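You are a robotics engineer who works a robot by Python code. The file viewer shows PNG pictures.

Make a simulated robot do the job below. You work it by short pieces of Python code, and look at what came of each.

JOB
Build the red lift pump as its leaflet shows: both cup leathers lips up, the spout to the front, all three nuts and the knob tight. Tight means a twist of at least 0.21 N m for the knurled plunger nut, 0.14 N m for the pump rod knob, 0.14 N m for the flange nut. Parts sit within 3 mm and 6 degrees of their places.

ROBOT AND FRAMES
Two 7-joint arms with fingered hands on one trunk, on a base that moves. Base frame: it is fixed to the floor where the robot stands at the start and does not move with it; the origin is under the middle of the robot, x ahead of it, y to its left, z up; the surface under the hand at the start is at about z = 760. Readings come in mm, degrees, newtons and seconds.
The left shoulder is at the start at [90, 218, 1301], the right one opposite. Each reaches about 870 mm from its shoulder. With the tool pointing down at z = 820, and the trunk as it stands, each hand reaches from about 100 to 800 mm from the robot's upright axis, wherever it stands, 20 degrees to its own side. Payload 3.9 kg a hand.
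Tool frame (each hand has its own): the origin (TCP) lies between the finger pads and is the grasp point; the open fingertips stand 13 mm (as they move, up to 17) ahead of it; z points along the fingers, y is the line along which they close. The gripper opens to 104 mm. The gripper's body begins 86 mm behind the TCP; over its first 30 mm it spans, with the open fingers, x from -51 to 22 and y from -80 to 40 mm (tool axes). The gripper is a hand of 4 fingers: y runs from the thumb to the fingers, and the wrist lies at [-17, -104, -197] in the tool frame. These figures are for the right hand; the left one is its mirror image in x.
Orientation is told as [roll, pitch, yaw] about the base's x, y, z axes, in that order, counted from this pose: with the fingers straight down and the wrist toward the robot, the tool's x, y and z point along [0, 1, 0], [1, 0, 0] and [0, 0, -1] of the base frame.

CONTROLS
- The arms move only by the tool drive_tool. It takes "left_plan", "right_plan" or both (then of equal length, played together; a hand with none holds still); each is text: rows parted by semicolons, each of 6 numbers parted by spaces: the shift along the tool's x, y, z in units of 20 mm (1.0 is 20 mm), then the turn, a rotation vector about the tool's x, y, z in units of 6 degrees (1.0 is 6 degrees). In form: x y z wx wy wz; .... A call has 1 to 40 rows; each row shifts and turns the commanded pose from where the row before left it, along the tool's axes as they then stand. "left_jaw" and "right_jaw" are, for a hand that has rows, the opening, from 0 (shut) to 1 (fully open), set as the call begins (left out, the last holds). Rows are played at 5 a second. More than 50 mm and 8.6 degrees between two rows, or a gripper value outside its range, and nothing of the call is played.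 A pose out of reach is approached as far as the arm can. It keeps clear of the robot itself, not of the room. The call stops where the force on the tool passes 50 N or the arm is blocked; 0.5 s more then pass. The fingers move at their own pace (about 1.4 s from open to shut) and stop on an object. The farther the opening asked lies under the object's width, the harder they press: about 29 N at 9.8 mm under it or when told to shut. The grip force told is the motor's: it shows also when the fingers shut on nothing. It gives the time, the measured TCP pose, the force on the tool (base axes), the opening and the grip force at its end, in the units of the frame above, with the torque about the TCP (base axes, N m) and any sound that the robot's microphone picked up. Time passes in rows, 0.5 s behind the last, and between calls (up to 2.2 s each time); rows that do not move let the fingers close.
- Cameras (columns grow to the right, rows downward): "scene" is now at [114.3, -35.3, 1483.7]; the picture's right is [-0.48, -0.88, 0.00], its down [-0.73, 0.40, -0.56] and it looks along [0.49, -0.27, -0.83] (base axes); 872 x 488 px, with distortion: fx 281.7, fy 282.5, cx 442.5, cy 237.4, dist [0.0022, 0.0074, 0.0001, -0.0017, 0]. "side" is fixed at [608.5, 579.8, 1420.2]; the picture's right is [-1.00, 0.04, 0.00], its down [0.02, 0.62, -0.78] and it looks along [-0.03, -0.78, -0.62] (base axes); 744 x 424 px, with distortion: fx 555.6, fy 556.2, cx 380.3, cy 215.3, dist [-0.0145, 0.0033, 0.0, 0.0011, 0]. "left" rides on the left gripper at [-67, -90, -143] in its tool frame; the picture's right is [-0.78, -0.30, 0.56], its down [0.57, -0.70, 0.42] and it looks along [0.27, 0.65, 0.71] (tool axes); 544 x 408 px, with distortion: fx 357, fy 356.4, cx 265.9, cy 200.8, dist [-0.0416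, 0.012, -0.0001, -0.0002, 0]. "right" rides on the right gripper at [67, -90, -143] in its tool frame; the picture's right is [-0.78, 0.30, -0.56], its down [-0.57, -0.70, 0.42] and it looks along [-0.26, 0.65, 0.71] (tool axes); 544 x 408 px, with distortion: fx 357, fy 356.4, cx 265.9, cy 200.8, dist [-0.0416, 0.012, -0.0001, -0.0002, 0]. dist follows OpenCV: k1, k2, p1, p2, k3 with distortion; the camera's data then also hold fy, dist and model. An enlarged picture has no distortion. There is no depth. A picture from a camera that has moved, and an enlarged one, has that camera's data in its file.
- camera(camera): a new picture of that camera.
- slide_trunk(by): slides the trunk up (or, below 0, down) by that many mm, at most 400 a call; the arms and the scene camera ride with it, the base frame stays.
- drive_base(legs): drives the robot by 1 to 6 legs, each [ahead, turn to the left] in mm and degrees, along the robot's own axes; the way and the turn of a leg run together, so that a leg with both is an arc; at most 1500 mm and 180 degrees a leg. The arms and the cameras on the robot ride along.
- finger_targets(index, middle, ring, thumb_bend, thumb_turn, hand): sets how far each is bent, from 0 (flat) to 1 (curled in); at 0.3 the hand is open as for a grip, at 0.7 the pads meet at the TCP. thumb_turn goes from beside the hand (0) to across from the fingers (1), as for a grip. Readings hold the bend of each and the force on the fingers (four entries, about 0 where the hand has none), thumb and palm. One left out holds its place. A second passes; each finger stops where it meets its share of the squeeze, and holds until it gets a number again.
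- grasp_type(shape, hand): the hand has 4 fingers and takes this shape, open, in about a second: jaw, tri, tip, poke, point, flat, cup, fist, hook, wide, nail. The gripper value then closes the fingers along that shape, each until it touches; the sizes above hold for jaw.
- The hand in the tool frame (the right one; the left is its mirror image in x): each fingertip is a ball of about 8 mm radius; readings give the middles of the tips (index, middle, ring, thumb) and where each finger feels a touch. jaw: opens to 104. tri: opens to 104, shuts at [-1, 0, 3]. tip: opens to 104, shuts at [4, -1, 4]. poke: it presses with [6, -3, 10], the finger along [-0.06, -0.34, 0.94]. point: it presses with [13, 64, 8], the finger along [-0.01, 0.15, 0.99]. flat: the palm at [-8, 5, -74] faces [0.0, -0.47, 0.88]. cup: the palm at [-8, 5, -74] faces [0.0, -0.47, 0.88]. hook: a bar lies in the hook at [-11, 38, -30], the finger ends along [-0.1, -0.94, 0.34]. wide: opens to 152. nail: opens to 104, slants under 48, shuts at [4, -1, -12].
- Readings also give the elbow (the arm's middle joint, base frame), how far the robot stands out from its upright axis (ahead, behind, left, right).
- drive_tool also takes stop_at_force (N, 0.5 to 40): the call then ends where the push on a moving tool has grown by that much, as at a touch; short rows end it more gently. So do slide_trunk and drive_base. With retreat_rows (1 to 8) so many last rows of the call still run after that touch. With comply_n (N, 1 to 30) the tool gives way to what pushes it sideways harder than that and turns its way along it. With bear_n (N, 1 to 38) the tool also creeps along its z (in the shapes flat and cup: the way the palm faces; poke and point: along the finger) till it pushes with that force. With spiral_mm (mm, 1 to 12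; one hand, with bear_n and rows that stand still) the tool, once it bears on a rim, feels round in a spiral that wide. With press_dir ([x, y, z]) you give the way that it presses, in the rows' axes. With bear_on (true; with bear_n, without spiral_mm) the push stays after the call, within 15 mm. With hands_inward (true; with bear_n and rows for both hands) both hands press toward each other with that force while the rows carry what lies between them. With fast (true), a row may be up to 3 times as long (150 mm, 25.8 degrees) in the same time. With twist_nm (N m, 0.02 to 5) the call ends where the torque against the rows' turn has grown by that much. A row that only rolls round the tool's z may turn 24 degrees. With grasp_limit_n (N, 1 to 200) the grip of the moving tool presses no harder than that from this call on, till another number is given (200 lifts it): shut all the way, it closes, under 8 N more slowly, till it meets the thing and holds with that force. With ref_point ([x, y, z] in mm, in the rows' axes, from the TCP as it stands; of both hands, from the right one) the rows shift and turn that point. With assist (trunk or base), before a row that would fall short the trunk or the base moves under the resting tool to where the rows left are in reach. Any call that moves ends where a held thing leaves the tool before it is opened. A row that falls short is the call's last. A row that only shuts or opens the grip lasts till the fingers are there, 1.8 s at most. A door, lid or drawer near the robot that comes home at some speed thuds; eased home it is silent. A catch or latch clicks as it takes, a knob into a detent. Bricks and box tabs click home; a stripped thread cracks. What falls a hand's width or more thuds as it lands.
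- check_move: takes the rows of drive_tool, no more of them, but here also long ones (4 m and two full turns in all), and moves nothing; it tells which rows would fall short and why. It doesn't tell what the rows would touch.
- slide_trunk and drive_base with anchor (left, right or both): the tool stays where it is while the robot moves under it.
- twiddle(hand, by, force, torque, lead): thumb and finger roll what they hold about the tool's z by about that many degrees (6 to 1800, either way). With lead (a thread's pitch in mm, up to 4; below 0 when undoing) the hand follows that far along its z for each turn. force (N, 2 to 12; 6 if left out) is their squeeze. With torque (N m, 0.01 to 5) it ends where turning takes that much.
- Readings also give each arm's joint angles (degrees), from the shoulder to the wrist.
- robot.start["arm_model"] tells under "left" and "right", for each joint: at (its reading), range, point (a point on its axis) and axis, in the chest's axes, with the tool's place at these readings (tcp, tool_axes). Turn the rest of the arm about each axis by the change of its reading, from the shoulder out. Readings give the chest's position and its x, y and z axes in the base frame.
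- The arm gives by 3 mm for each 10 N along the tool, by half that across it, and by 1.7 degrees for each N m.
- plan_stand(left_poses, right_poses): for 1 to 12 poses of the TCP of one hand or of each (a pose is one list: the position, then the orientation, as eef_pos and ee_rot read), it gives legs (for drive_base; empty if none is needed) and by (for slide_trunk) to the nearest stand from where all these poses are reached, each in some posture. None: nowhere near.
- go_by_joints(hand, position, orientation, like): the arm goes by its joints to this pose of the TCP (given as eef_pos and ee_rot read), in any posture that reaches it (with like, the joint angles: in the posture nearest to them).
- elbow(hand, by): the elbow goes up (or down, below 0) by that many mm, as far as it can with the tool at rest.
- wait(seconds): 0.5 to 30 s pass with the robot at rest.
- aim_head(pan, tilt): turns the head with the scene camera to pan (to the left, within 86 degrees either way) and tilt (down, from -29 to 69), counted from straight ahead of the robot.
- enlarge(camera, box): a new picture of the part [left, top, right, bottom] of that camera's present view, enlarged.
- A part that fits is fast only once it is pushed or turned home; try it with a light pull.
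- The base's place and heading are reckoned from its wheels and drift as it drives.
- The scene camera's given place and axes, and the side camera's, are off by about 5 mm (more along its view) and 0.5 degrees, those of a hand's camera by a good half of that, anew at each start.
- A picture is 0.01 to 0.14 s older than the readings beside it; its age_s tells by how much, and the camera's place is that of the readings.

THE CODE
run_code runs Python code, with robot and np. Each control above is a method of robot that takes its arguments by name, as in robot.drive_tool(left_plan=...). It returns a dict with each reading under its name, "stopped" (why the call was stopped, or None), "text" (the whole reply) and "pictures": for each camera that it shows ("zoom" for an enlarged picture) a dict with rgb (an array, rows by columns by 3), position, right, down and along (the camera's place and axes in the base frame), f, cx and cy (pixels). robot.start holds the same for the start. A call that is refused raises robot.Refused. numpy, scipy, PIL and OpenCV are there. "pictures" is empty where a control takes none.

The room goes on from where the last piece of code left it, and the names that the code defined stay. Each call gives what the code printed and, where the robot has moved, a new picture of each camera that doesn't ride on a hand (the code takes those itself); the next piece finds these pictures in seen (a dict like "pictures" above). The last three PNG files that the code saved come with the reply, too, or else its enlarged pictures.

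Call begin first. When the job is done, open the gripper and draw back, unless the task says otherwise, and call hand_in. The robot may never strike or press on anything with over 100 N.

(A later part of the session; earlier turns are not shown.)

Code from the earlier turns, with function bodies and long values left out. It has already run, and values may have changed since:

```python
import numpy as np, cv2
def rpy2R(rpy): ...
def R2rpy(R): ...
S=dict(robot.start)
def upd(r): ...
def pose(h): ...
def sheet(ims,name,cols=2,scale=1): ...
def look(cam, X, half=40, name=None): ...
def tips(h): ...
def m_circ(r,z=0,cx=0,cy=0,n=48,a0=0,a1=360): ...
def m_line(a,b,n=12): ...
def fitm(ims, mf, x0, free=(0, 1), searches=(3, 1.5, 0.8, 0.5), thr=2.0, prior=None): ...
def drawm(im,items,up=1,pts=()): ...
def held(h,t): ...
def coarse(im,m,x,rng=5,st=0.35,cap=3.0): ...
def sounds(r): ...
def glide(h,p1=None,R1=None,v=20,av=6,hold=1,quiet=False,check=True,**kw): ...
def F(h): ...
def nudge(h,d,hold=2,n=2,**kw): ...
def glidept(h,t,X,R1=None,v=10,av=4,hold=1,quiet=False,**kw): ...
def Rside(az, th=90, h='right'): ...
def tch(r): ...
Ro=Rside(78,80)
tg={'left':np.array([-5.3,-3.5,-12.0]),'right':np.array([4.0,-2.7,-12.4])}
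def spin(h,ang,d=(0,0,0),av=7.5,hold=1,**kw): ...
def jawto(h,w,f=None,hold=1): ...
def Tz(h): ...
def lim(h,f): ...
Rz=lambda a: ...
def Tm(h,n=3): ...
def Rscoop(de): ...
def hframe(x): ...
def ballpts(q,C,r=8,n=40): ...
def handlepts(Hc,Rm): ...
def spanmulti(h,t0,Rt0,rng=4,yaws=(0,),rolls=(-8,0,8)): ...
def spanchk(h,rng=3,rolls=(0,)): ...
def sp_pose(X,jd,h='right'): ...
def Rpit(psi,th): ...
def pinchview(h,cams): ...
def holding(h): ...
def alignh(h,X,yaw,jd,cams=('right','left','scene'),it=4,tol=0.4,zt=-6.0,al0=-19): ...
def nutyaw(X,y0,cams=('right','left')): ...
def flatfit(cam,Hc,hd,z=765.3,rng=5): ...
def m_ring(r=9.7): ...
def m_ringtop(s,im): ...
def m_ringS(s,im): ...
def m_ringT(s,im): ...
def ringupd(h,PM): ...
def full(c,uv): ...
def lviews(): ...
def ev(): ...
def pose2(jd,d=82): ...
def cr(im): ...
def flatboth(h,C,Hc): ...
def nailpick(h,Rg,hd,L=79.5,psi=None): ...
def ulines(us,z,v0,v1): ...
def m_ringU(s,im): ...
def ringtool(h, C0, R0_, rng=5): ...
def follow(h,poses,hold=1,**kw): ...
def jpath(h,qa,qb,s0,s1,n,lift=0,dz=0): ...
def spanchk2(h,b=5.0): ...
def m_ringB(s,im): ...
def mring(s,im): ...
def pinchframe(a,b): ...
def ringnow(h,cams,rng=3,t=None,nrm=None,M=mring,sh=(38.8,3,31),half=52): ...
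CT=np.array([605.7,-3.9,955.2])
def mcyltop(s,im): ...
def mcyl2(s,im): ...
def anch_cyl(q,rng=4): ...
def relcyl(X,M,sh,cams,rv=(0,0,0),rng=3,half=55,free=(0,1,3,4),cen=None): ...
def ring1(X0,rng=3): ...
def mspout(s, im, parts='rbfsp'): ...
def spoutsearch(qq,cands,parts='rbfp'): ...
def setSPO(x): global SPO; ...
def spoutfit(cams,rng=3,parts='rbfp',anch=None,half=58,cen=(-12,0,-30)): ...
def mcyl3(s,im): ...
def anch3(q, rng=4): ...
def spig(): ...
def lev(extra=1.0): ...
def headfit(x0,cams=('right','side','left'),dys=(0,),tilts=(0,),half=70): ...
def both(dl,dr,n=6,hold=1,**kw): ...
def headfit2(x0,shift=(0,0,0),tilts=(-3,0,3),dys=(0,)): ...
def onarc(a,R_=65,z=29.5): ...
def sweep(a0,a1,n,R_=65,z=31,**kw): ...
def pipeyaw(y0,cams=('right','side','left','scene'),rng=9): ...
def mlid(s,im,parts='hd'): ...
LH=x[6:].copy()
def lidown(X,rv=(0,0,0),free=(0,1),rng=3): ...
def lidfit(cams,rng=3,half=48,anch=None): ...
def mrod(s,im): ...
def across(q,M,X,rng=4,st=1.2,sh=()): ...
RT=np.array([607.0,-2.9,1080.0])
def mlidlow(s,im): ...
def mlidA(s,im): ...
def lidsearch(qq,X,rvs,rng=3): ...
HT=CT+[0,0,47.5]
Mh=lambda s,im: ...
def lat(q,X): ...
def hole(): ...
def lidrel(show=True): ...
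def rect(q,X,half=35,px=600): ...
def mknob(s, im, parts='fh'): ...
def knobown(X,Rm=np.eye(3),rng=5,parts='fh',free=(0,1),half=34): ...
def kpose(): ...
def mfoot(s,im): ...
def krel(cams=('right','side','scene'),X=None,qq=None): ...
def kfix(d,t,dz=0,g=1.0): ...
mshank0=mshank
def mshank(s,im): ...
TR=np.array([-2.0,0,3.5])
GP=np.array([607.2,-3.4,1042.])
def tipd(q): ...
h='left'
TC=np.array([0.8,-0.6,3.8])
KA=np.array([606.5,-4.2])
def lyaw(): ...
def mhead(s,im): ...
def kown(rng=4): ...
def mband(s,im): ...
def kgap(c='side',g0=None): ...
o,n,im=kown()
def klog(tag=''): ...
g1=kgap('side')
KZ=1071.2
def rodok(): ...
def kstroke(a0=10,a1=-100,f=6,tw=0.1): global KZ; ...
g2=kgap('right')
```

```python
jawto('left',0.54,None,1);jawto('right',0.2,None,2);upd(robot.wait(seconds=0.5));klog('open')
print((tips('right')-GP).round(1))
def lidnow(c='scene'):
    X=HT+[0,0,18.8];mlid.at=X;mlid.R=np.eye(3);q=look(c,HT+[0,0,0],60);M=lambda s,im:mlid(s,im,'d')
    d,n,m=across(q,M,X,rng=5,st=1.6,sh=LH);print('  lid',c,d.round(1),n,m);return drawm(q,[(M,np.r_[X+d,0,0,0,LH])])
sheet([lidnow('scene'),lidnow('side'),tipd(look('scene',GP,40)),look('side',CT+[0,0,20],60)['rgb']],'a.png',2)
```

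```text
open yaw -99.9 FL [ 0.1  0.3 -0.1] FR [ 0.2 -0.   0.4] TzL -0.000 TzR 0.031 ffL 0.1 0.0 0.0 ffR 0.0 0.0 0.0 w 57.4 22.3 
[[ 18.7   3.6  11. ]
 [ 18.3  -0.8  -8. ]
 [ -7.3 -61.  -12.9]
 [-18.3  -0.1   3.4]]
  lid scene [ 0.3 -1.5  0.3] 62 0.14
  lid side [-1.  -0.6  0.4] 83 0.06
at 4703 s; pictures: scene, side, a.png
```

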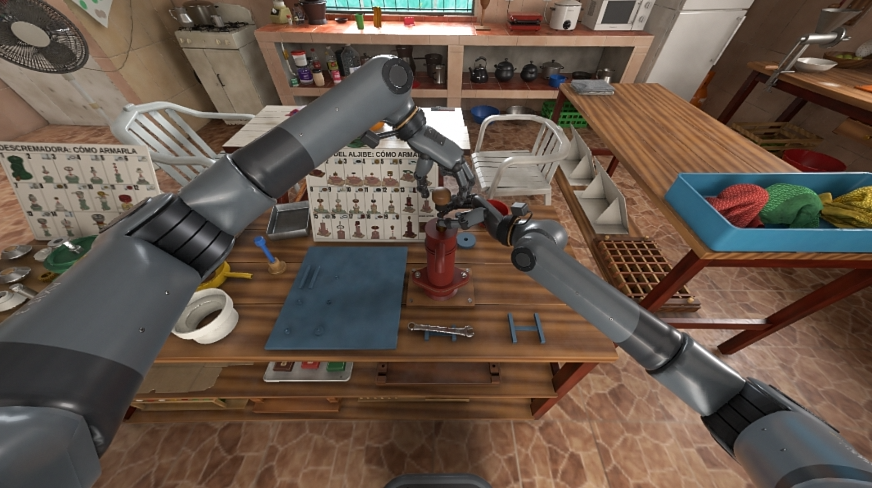

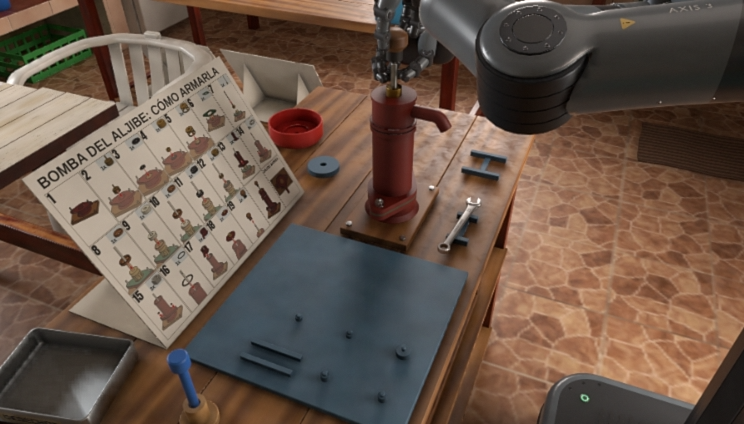

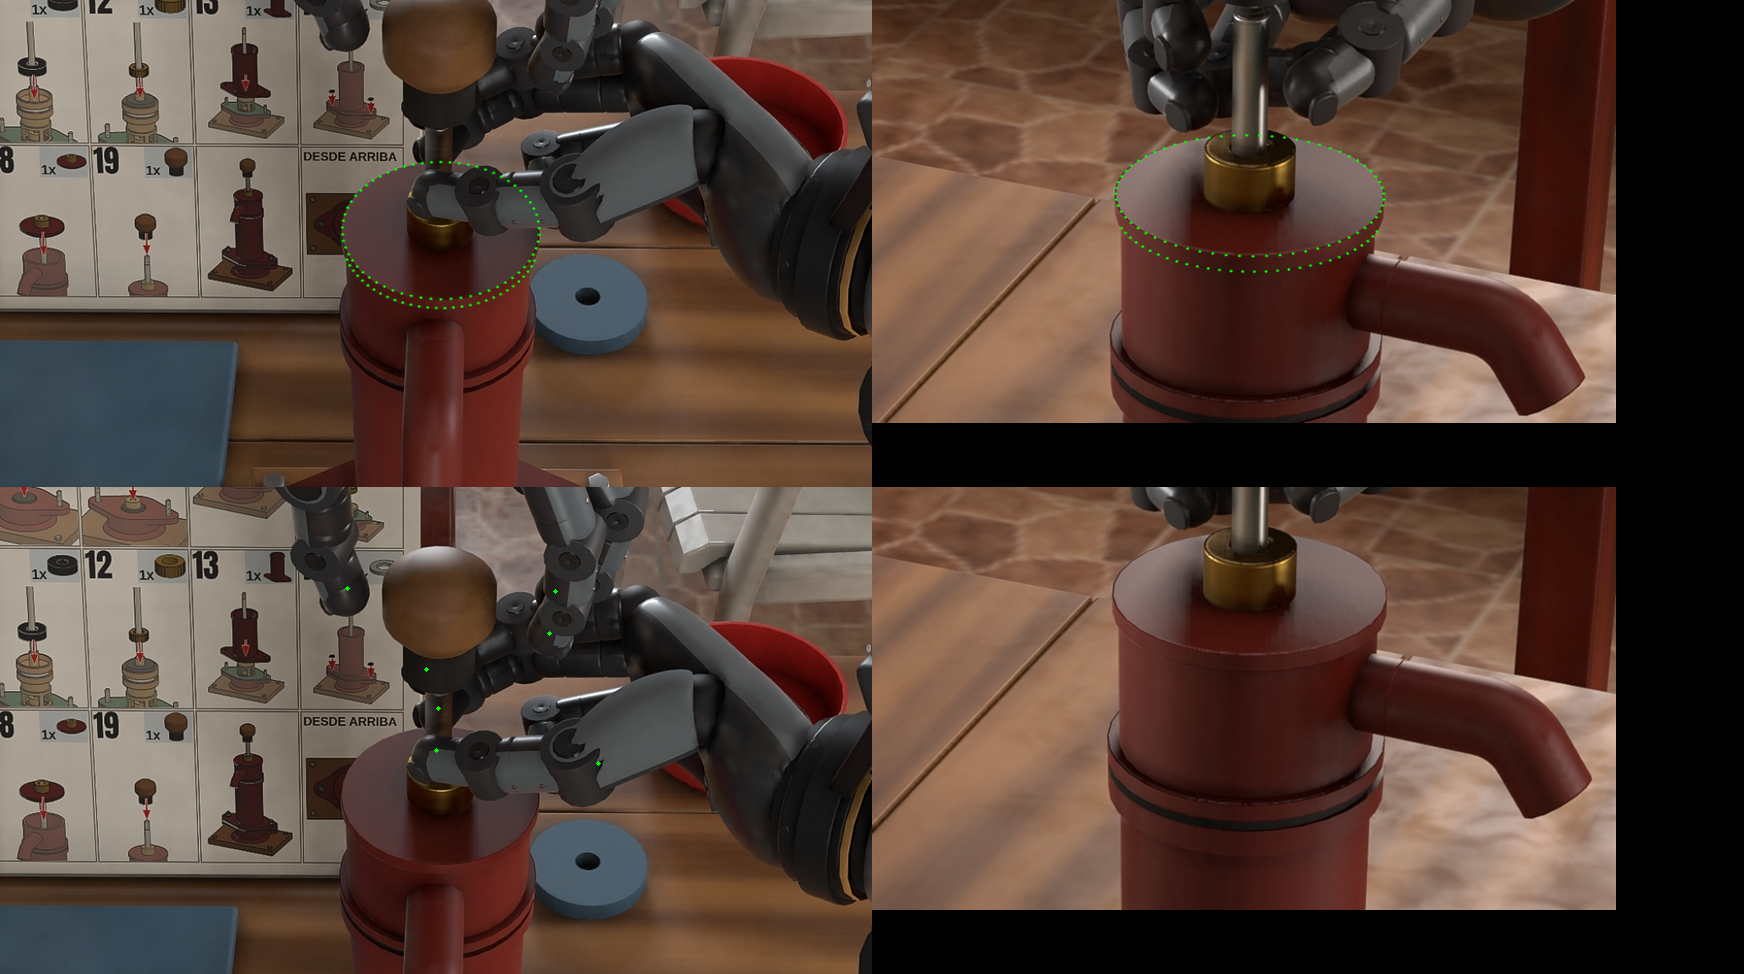

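```python
kgap.g=8.05;KA=np.array([606.3,-4.6])
for k in range(3):
    s=kstroke()
    if s or np.linalg.norm(F('left'))>7: break
g2=kgap('right');print(g2[:4])
sheet([kown()[2],lidnow('side'),g2[4],lidnow('scene')],'a.png',2)
```

```text
gap 7.96 (54,13) off [-0.7  1.1 -1.2] yaw -100.3 FL [-0.1  1.  -0.7] FR [ 0.8  0.  -1.1] TzL 0.069 TzR 0.022 ffL 1.8 1.8 3.6 ffR 0.0 0.0 0.0 w 31.3 22.3 
   gap 7.46 (52,13) off [ 0.9  0.1 -0. ] yaw -100.2 FL [-1.   0.4 -0.4] FR [-0.2 -0.1  0.6] TzL 0.009 TzR 0.009 ffL 2.2 3.5 5.8 ffR 0.1 0.0 0.1 w 30.6 22.3 
   gap 7.03 (53,11) off [-0.2  0.5  0.3] yaw -100.1 FL [-1.1  0.6  0.4] FR [ 0.4 -0.2 -0.4] TzL 0.019 TzR 0.011 ffL 2.0 2.7 4.9 ffR 0.0 0.0 0.1 w 32.6 22.3 
(np.float64(6.071505988648141), 55, 13, array([ 608.69,   -6.82, 1067.59]))
  lid side [-0.7 -0.4  0.3] 85 0.07
  lid scene [ 0.4 -1.1  0.5] 51 0.13
at 4735 s; pictures: scene, side, a.png
```

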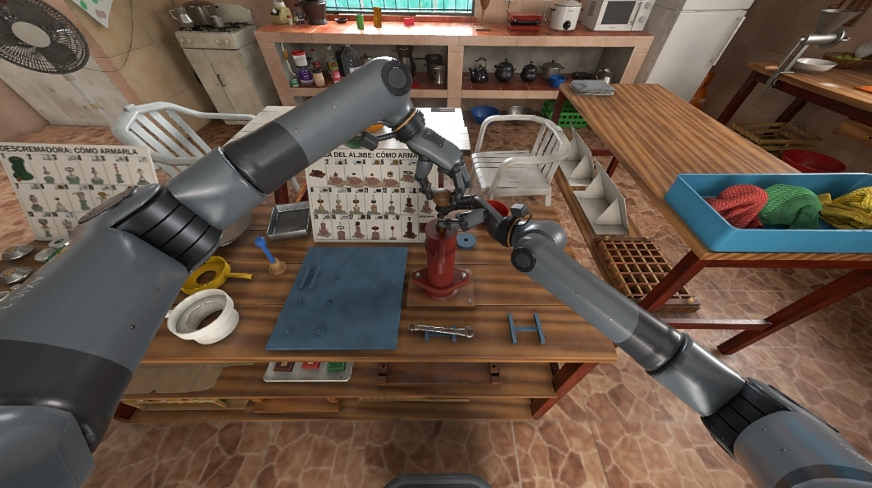

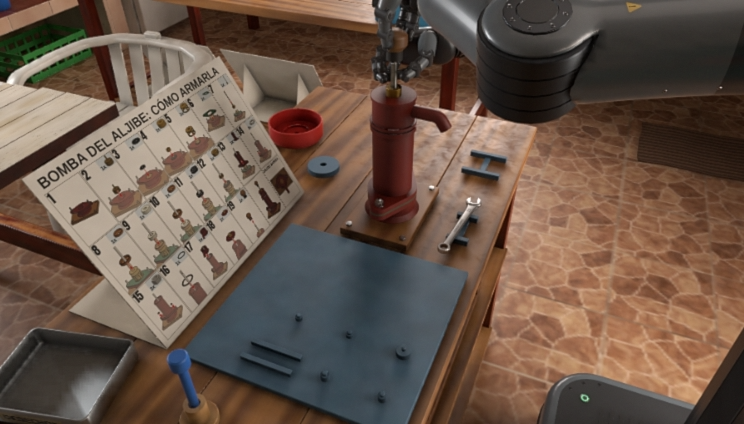

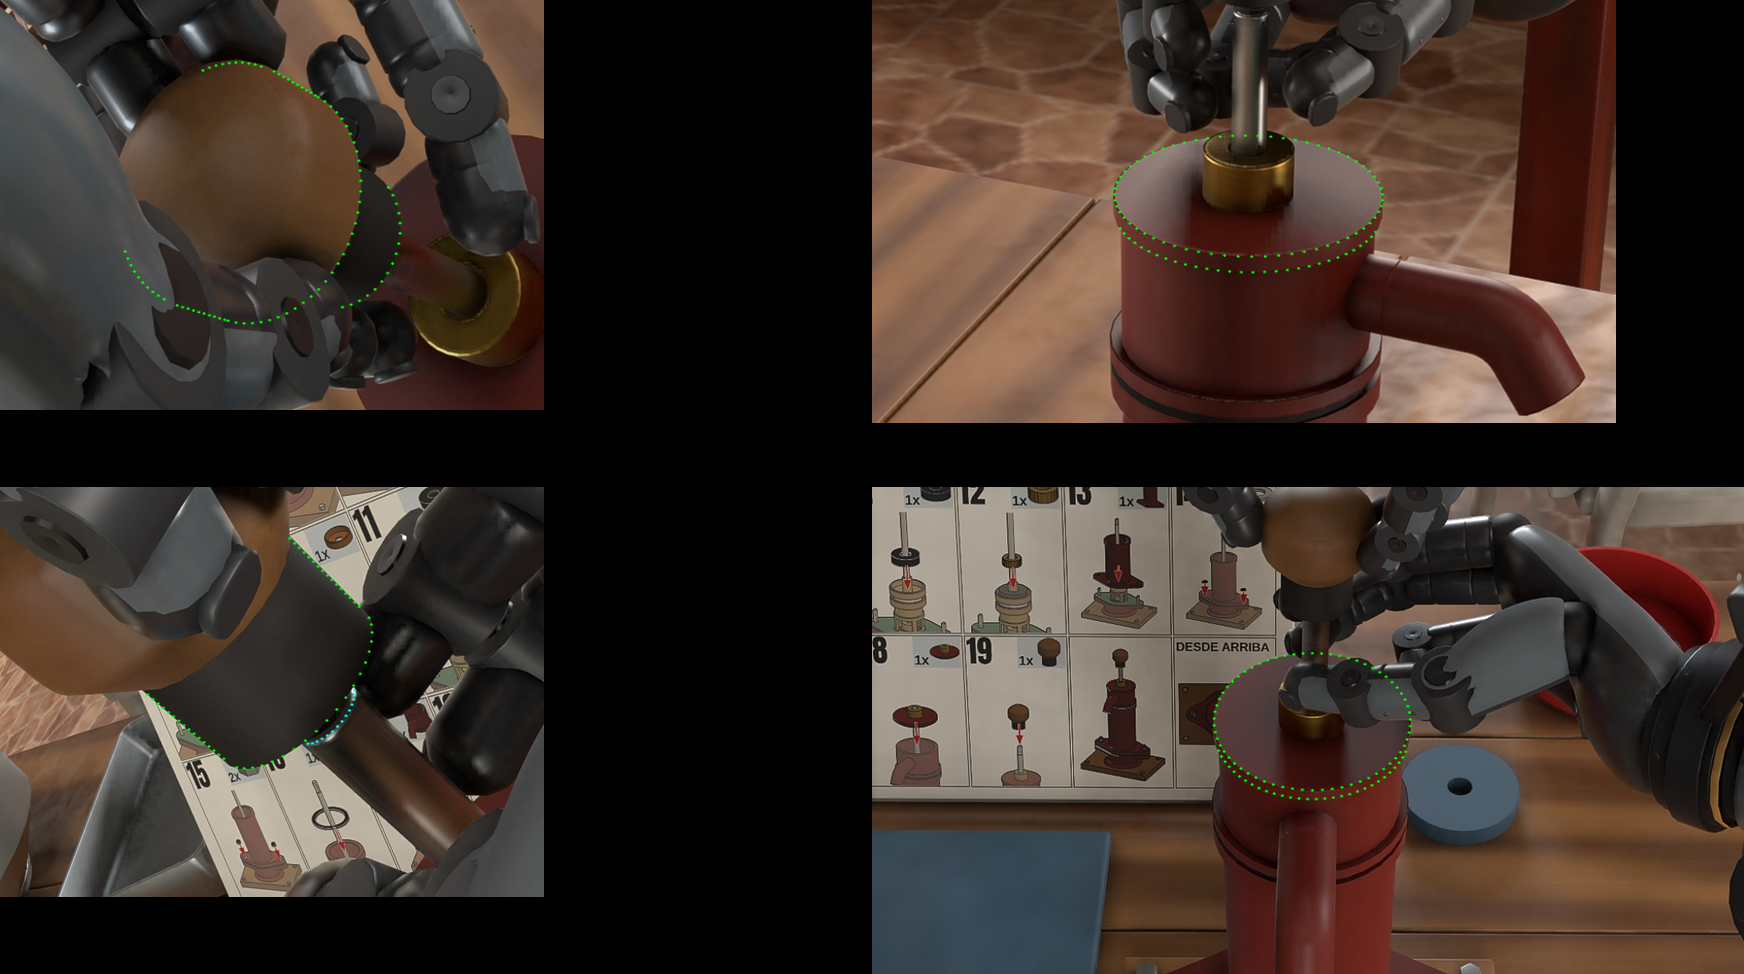

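```python
jawto('left',0.54,None,1)
glidept('right',TR,GP+[0,-70,8],v=8,stop_at_force=3)
glide('right',[556,-138,974],Rz(22)@Ro,v=14,stop_at_force=4,hold=2)
kgap.g=6.6;print(S['left_joint angles'],S['left_elbow'])
for k in range(4):
    s=kstroke()
    if s or np.linalg.norm(F('left'))>7: break
kgap.g-=0.45;g2=kgap('right');print(g2[:4],S['left_joint angles'])
sheet([kown()[2],lidnow('side'),g2[4],lidnow('scene')],'a.png',2)
```

```text
at [ 607.5  -74.2 1048.8] F [ 0.2 -0.5  0.6] [21.4, 52.9, -30.4, 109.0, 93.6, -20.8, 44.2] 
right p [ 556.8 -137.6  974.9] rpy [80.2 -0.2  9.9] F [-0.4  0.2 -0.2] T [ 0.01 -0.02  0.02] w 22.4 gf 0.1 ff [0.1, 0.0, 0.1, 0.0, 0.1, 0.0] stop: None
[72.7, 38.1, -49.7, 81.3, 104.0, -77.6, -47.4] [458.0, 144.7, 1240.4]
   gap 6.37 (64,13) off [ 1.4 -0.4 -2. ] yaw -100.0 FL [-1.8  1.8  0.8] FR [ 0.2 -0.4  0.3] TzL 0.037 TzR 0.010 ffL 2.3 2.4 6.1 ffR 0.0 0.0 0.1 w 30.1 22.4 
   gap 5.99 (65,11) off [ 0.3  0.4 -1.5] yaw -99.8 FL [-0.4  0.9  0.4] FR [ 1.1 -0.2  0.1] TzL 0.019 TzR -0.017 ffL 2.2 3.0 5.5 ffR 0.0 0.0 0.0 w 30.3 22.4 
   gap 5.61 (64,12) off [ 0.2  1.2 -0.1] yaw -100.0 FL [-0.8  0.5 -0.7] FR [ 0.4 -0.6  0.4] TzL 0.049 TzR 0.011 ffL 1.5 3.0 4.3 ffR 0.0 0.1 0.1 w 31.7 22.4 
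   gap 5.08 (64,11) off [-1.4  0.5 -1. ] yaw -99.7 FL [-0.1  0.5  1. ] FR [-0.1 -0.5 -0.5] TzL 0.029 TzR -0.041 ffL 2.4 3.6 5.7 ffR 0.1 0.1 0.0 w 30.9 22.4 
(np.float64(4.866393950068868), 63, 12, array([ 607.8 ,   -5.24, 1066.81])) [76.0, 41.5, -55.5, 82.7, 108.5, -72.9, -48.2]
  lid side [-0.2 -0.1  0.1] 82 0.06
  lid scene [ 0.6 -0.2  0.6] 60 0.13
at 4789 s; pictures: scene, side, a.png
```

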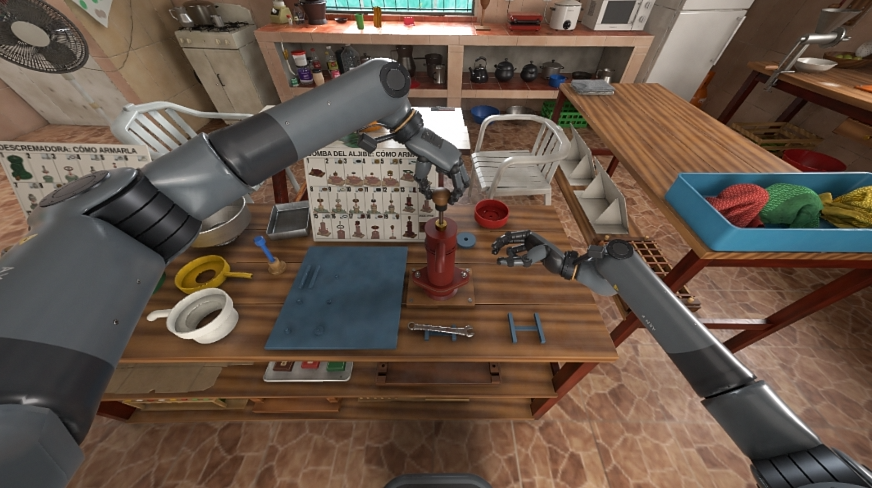

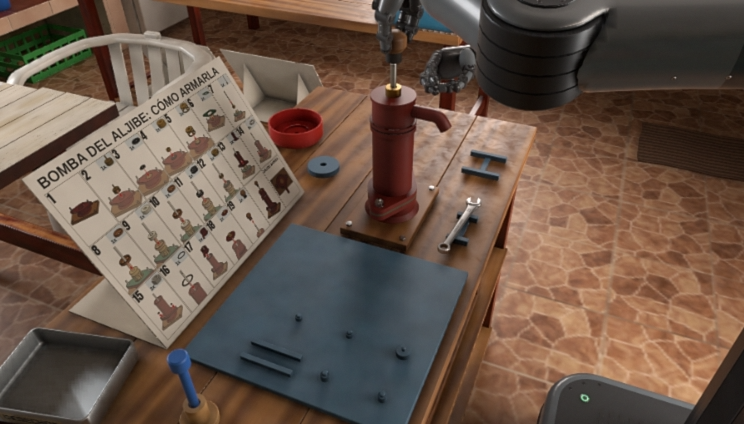

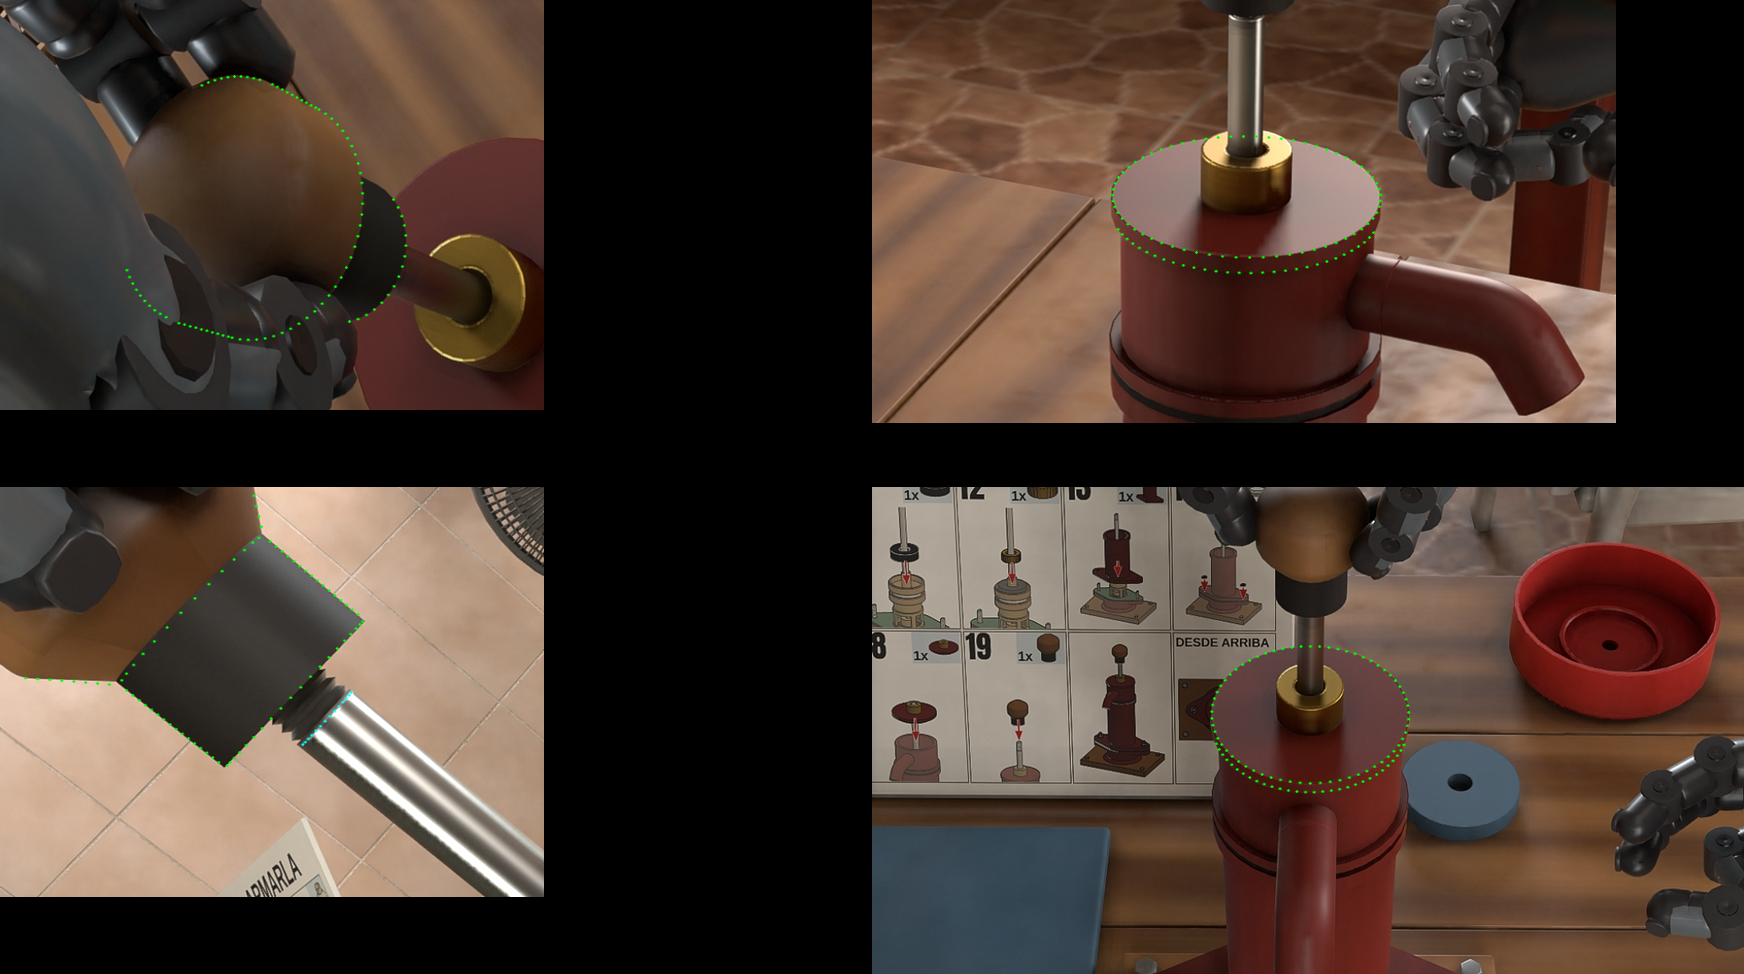

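```python
G=[5.08]
def krun(n):
    for k in range(n):
        kgap.g=G[-1]-0.4
        s=kstroke();G.append(kgap.g)
        if s or np.linalg.norm(F('left'))>7: break
        if len(G)>2 and G[-3]-G[-1]<0.45: print('not sinking');break
    kgap.g=G[-1]-0.3;g2=kgap('right');print(g2[:4],S['left_joint angles'])
    sheet([kown()[2],lidnow('side'),g2[4],lidnow('scene')],'a.png',2)
krun(5)
```

```text
gap 4.77 (64,12) off [ 0.7  0.1 -1.5] yaw -100.0 FL [-0.6  0.1 -0.4] FR [-0.3  1.1 -0.6] TzL 0.030 TzR -0.020 ffL 2.4 4.3 6.5 ffR 0.0 0.0 0.1 w 31.5 22.4 
   gap 4.40 (65,12) off [-0.6  0.6  0.2] yaw -100.1 FL [-0.1  0.8  1.2] FR [-0.2 -0.4 -0.4] TzL 0.039 TzR 0.039 ffL 3.0 3.0 5.9 ffR 0.0 0.0 0.1 w 30.7 22.4 
   gap 4.06 (65,11) off [-0.   0.4 -0.9] yaw -99.9 FL [ 0.2 -0.6  1.6] FR [ 0.9  1.  -0.4] TzL 0.051 TzR 0.013 ffL 2.8 3.6 5.6 ffR 0.0 0.0 0.0 w 32.5 22.4 
   gap 4.03 (66,12) off [-0.8 -1.5 -0.4] yaw -100.0 FL [-0.7  0.3  1.6] FR [ 0.4 -0.2  0.1] TzL 0.100 TzR 0.001 ffL 2.6 3.4 6.1 ffR 0.1 0.0 0.1 w 31.3 22.4 
not sinking
(np.float64(3.7187969144990802), 60, 12, array([ 608.74,   -5.63, 1066.11])) [80.7, 43.9, -62.2, 82.2, 115.2, -69.0, -50.4]
  lid side [-0.4 -0.2  0.2] 85 0.06
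  lid scene [ 0.5 -0.4  0.5] 57 0.11
at 4833 s; pictures: scene, side, a.png
```

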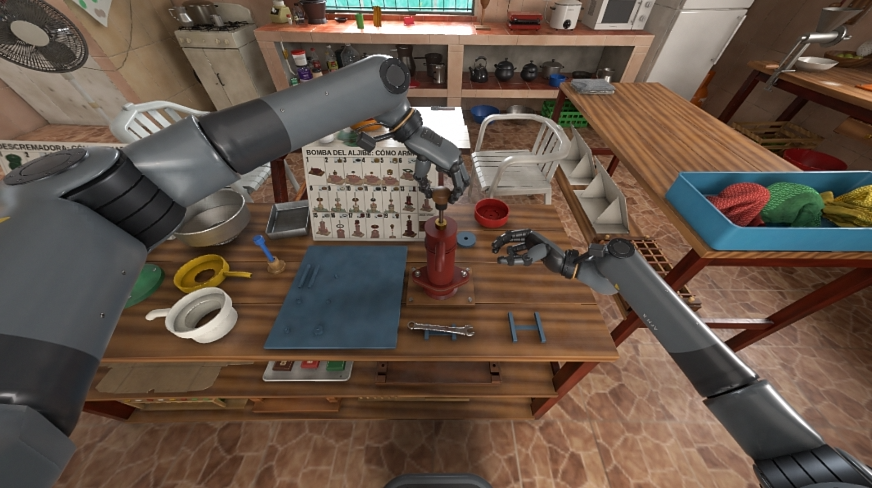

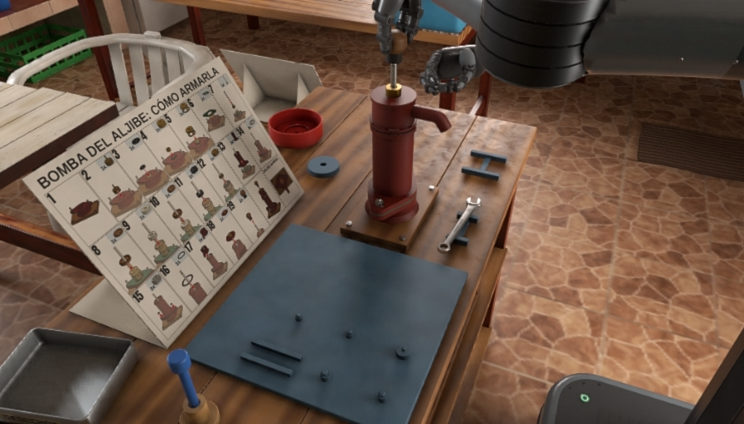

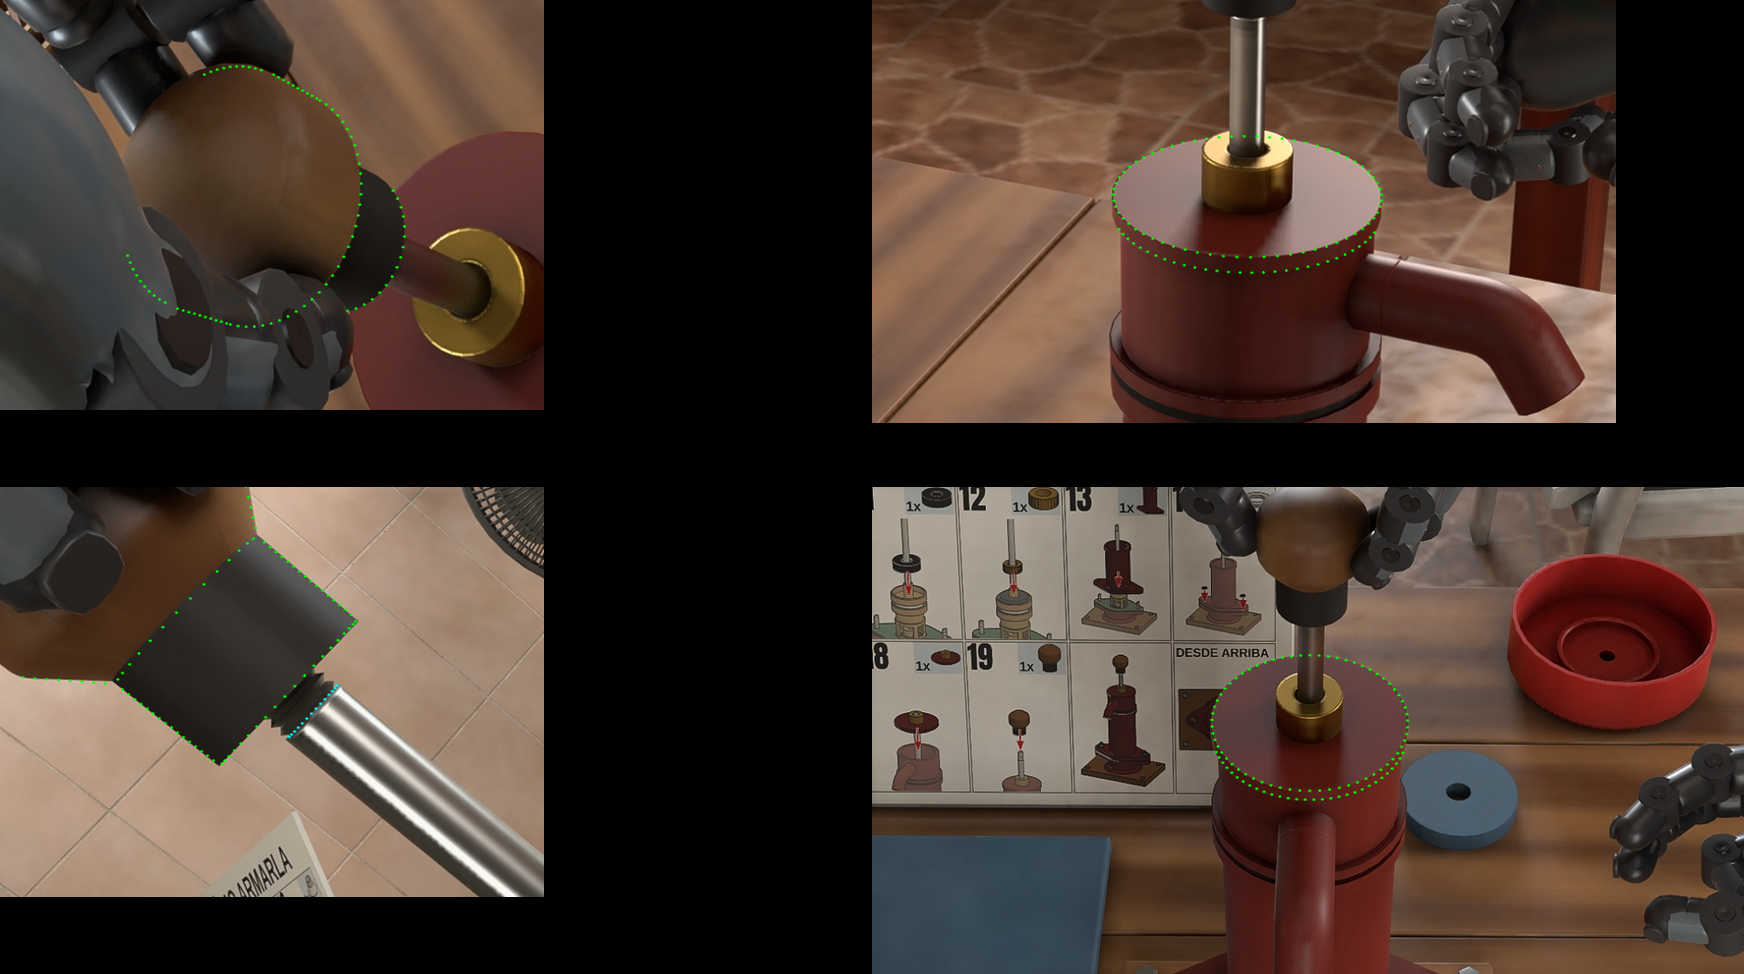

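```python
print(Tm('left',2))
jawto('left',0.54,None,1)
r=spin('left',10-lyaw(),stop_at_force=4,av=8.3,hold=1)
sounds(upd(robot.elbow(hand='left',by=-40)));print(S['left_joint angles'],S['left_elbow'])
kgap.g=3.8;print(kgap('right')[:4])
d2,n2,m2=across(look('scene',GP,30),mshank0,RT,rng=4);print('rod scene',d2.round(1),n2)
jawto('right',0.24,5,1)
RH=Rside(90,80)
glidept('right',TR,GP+[0,-75,8],RH,v=12,stop_at_force=4)
glidept('right',TR,GP+[1,-12,3],RH,v=7,stop_at_force=2.5,hold=2)
print((tips('right')-GP).round(1))
sheet([tipd(look(c,GP+[0,-10,0],45)) for c in ('right','side','scene','left')],'a.png',2)
```

```text
(np.float64(0.04400950225623529), array([-0.64,  0.73,  0.9 ]))
[84.3, 39.9, -75.7, 104.7, 51.5, -90.8, 91.4] [459.4, 131.4, 1277.2]
(np.float64(4.0469474578981135), 66, 12, array([ 607.5 ,   -5.1 , 1065.89]))
rod scene [-2.6 -0.4 -3.3] 30
  at [ 607.4  -78.  1048.1] F [-0.1 -0.   0.3] [20.7, 52.3, -28.4, 108.0, 101.4, -21.1, 38.4] 
  at [ 606.8  -13.5 1045.7] F [0.1 0.4 0.1] [25.6, 47.7, -39.7, 108.8, 73.3, -13.0, 63.7] 
[[ 19.5  -7.6  13.8]
 [ 19.3 -11.2  -5. ]
 [ -8.  -71.  -14.1]
 [-20.9 -11.    5.9]]
at 4849 s; pictures: scene, side, a.png
```

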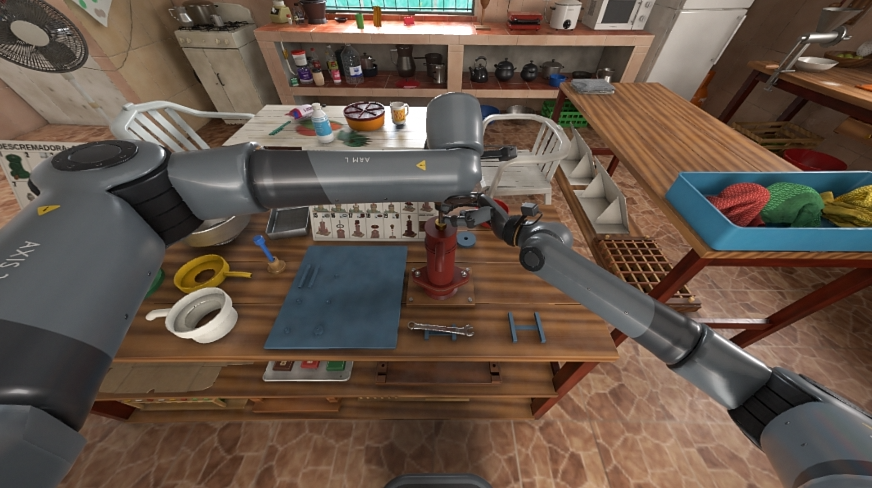

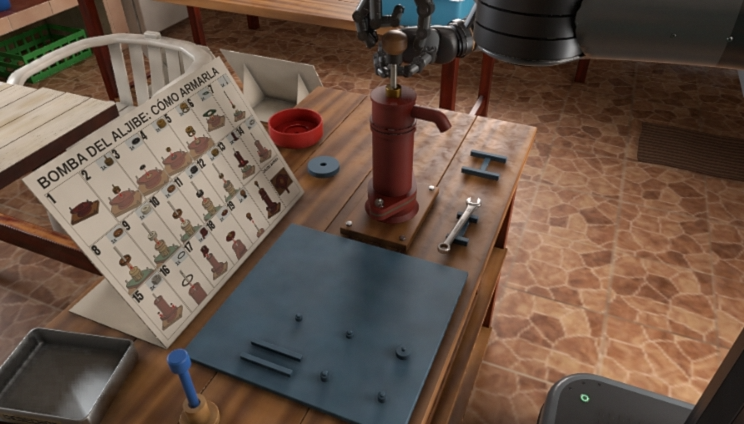

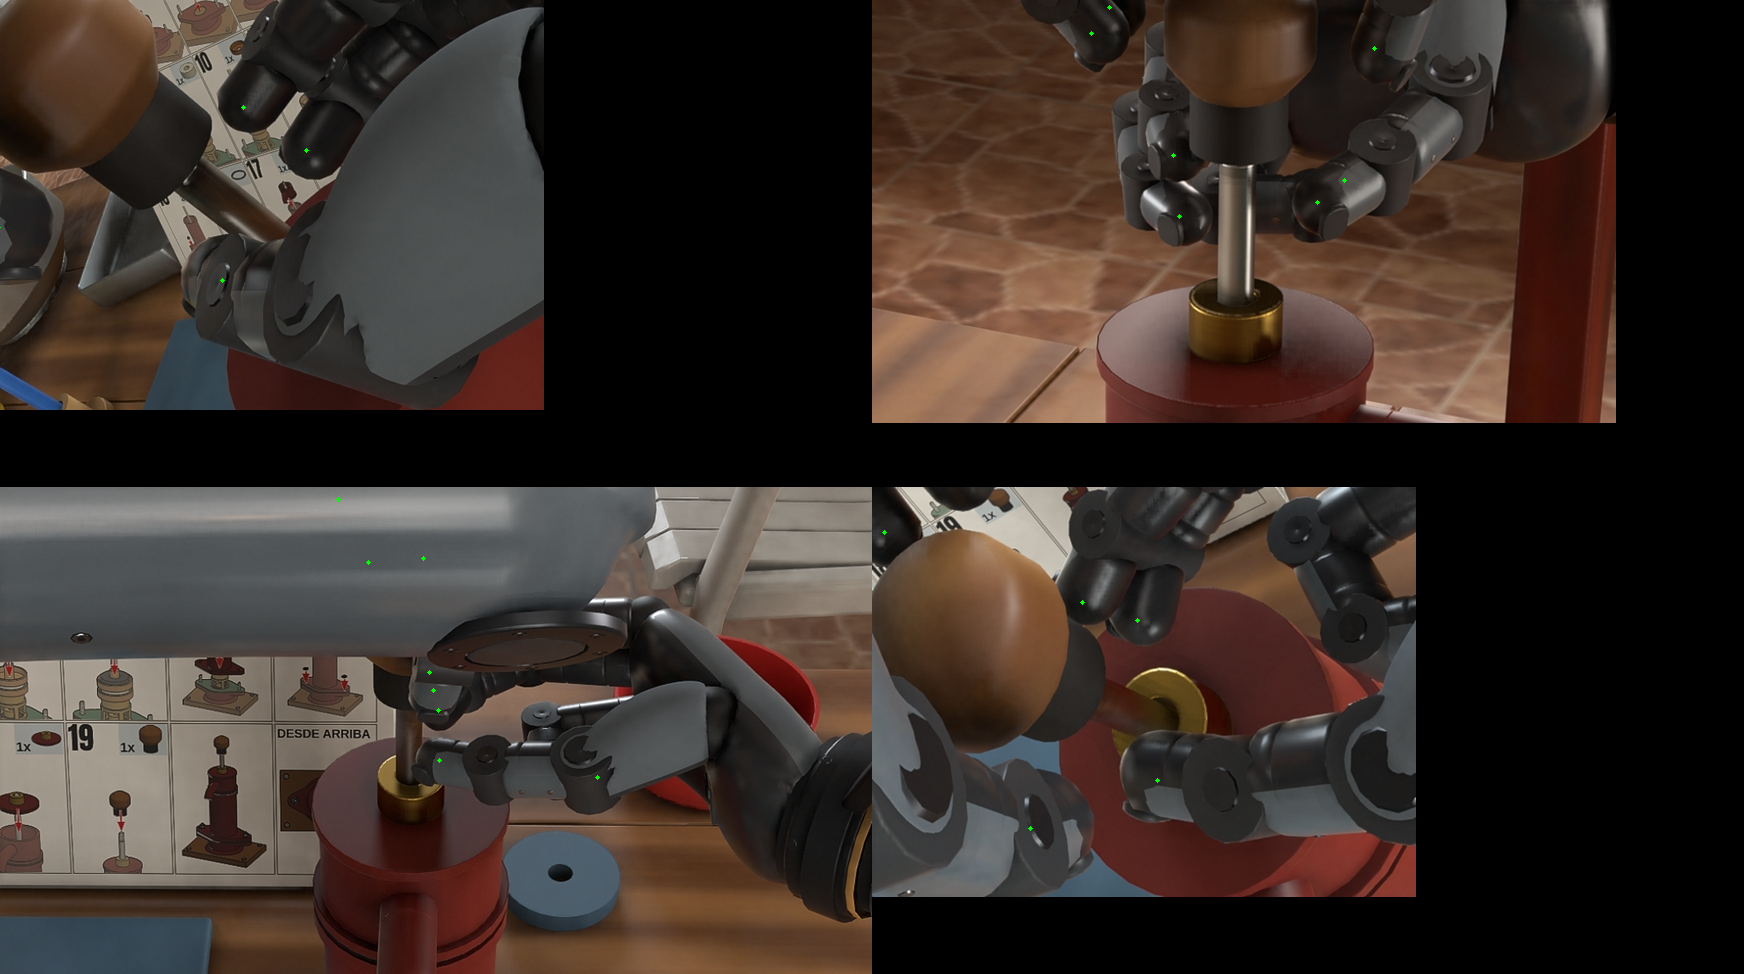

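```python
r=spin('left',-25-lyaw(),stop_at_force=4,av=8.3,hold=1)
def rto(X,tol=0.6):
    for k in range(5):
        e=X-held('right',TR)
        if np.linalg.norm(e)<tol: break
        f=nudge('right',e*0.8,n=max(1,int(np.linalg.norm(e)/2.5)),hold=2)
        if np.linalg.norm(f)>2.5: print('force',f);break
    print('TR',held('right',TR).round(1))
rto(np.array([608.2,-4.2,1044.]))
jawto('right',0.0,6,4);klog('rod');print(S['right_fingertips'],tch(S));print((tips('right')-GP).round(1))
sheet([tipd(look(c,GP+[0,-10,0],40)) for c in ('right','side','scene','left')],'a.png',2);lidnow('scene');lidnow('side');
```

```text
TR [ 606.5   -4.4 1044.2]
   rod yaw -25.0 FL [-0.   0.1 -0.1] FR [0.7 0.  0.3] TzL -0.000 TzR -0.018 ffL 0.1 0.0 0.1 ffR 3.3 1.8 4.3 w 56.6 6.9 
[[7.2, 10.2, 3.3], [-11.3, 9.9, 4.6], [-30.5, -6.9, -60.1], [0.1, -12.4, 1.9]] ['right_touch: [[7.7, 4.0, 3.8], [-11.2, 4.0, 4.9], -, [-0.5, -5.0, 3.7]]']
[[  9.9   0.4  11.4]
 [  9.6  -1.5  -7.1]
 [ -7.4 -68.5 -14.8]
 [-12.7  -2.2   4.7]]
  lid scene [0.2 0.3 0.2] 51 0.11
  lid side [-1.  -0.3 -0.1] 81 0.07
at 4857 s; pictures: scene, side, a.png
```

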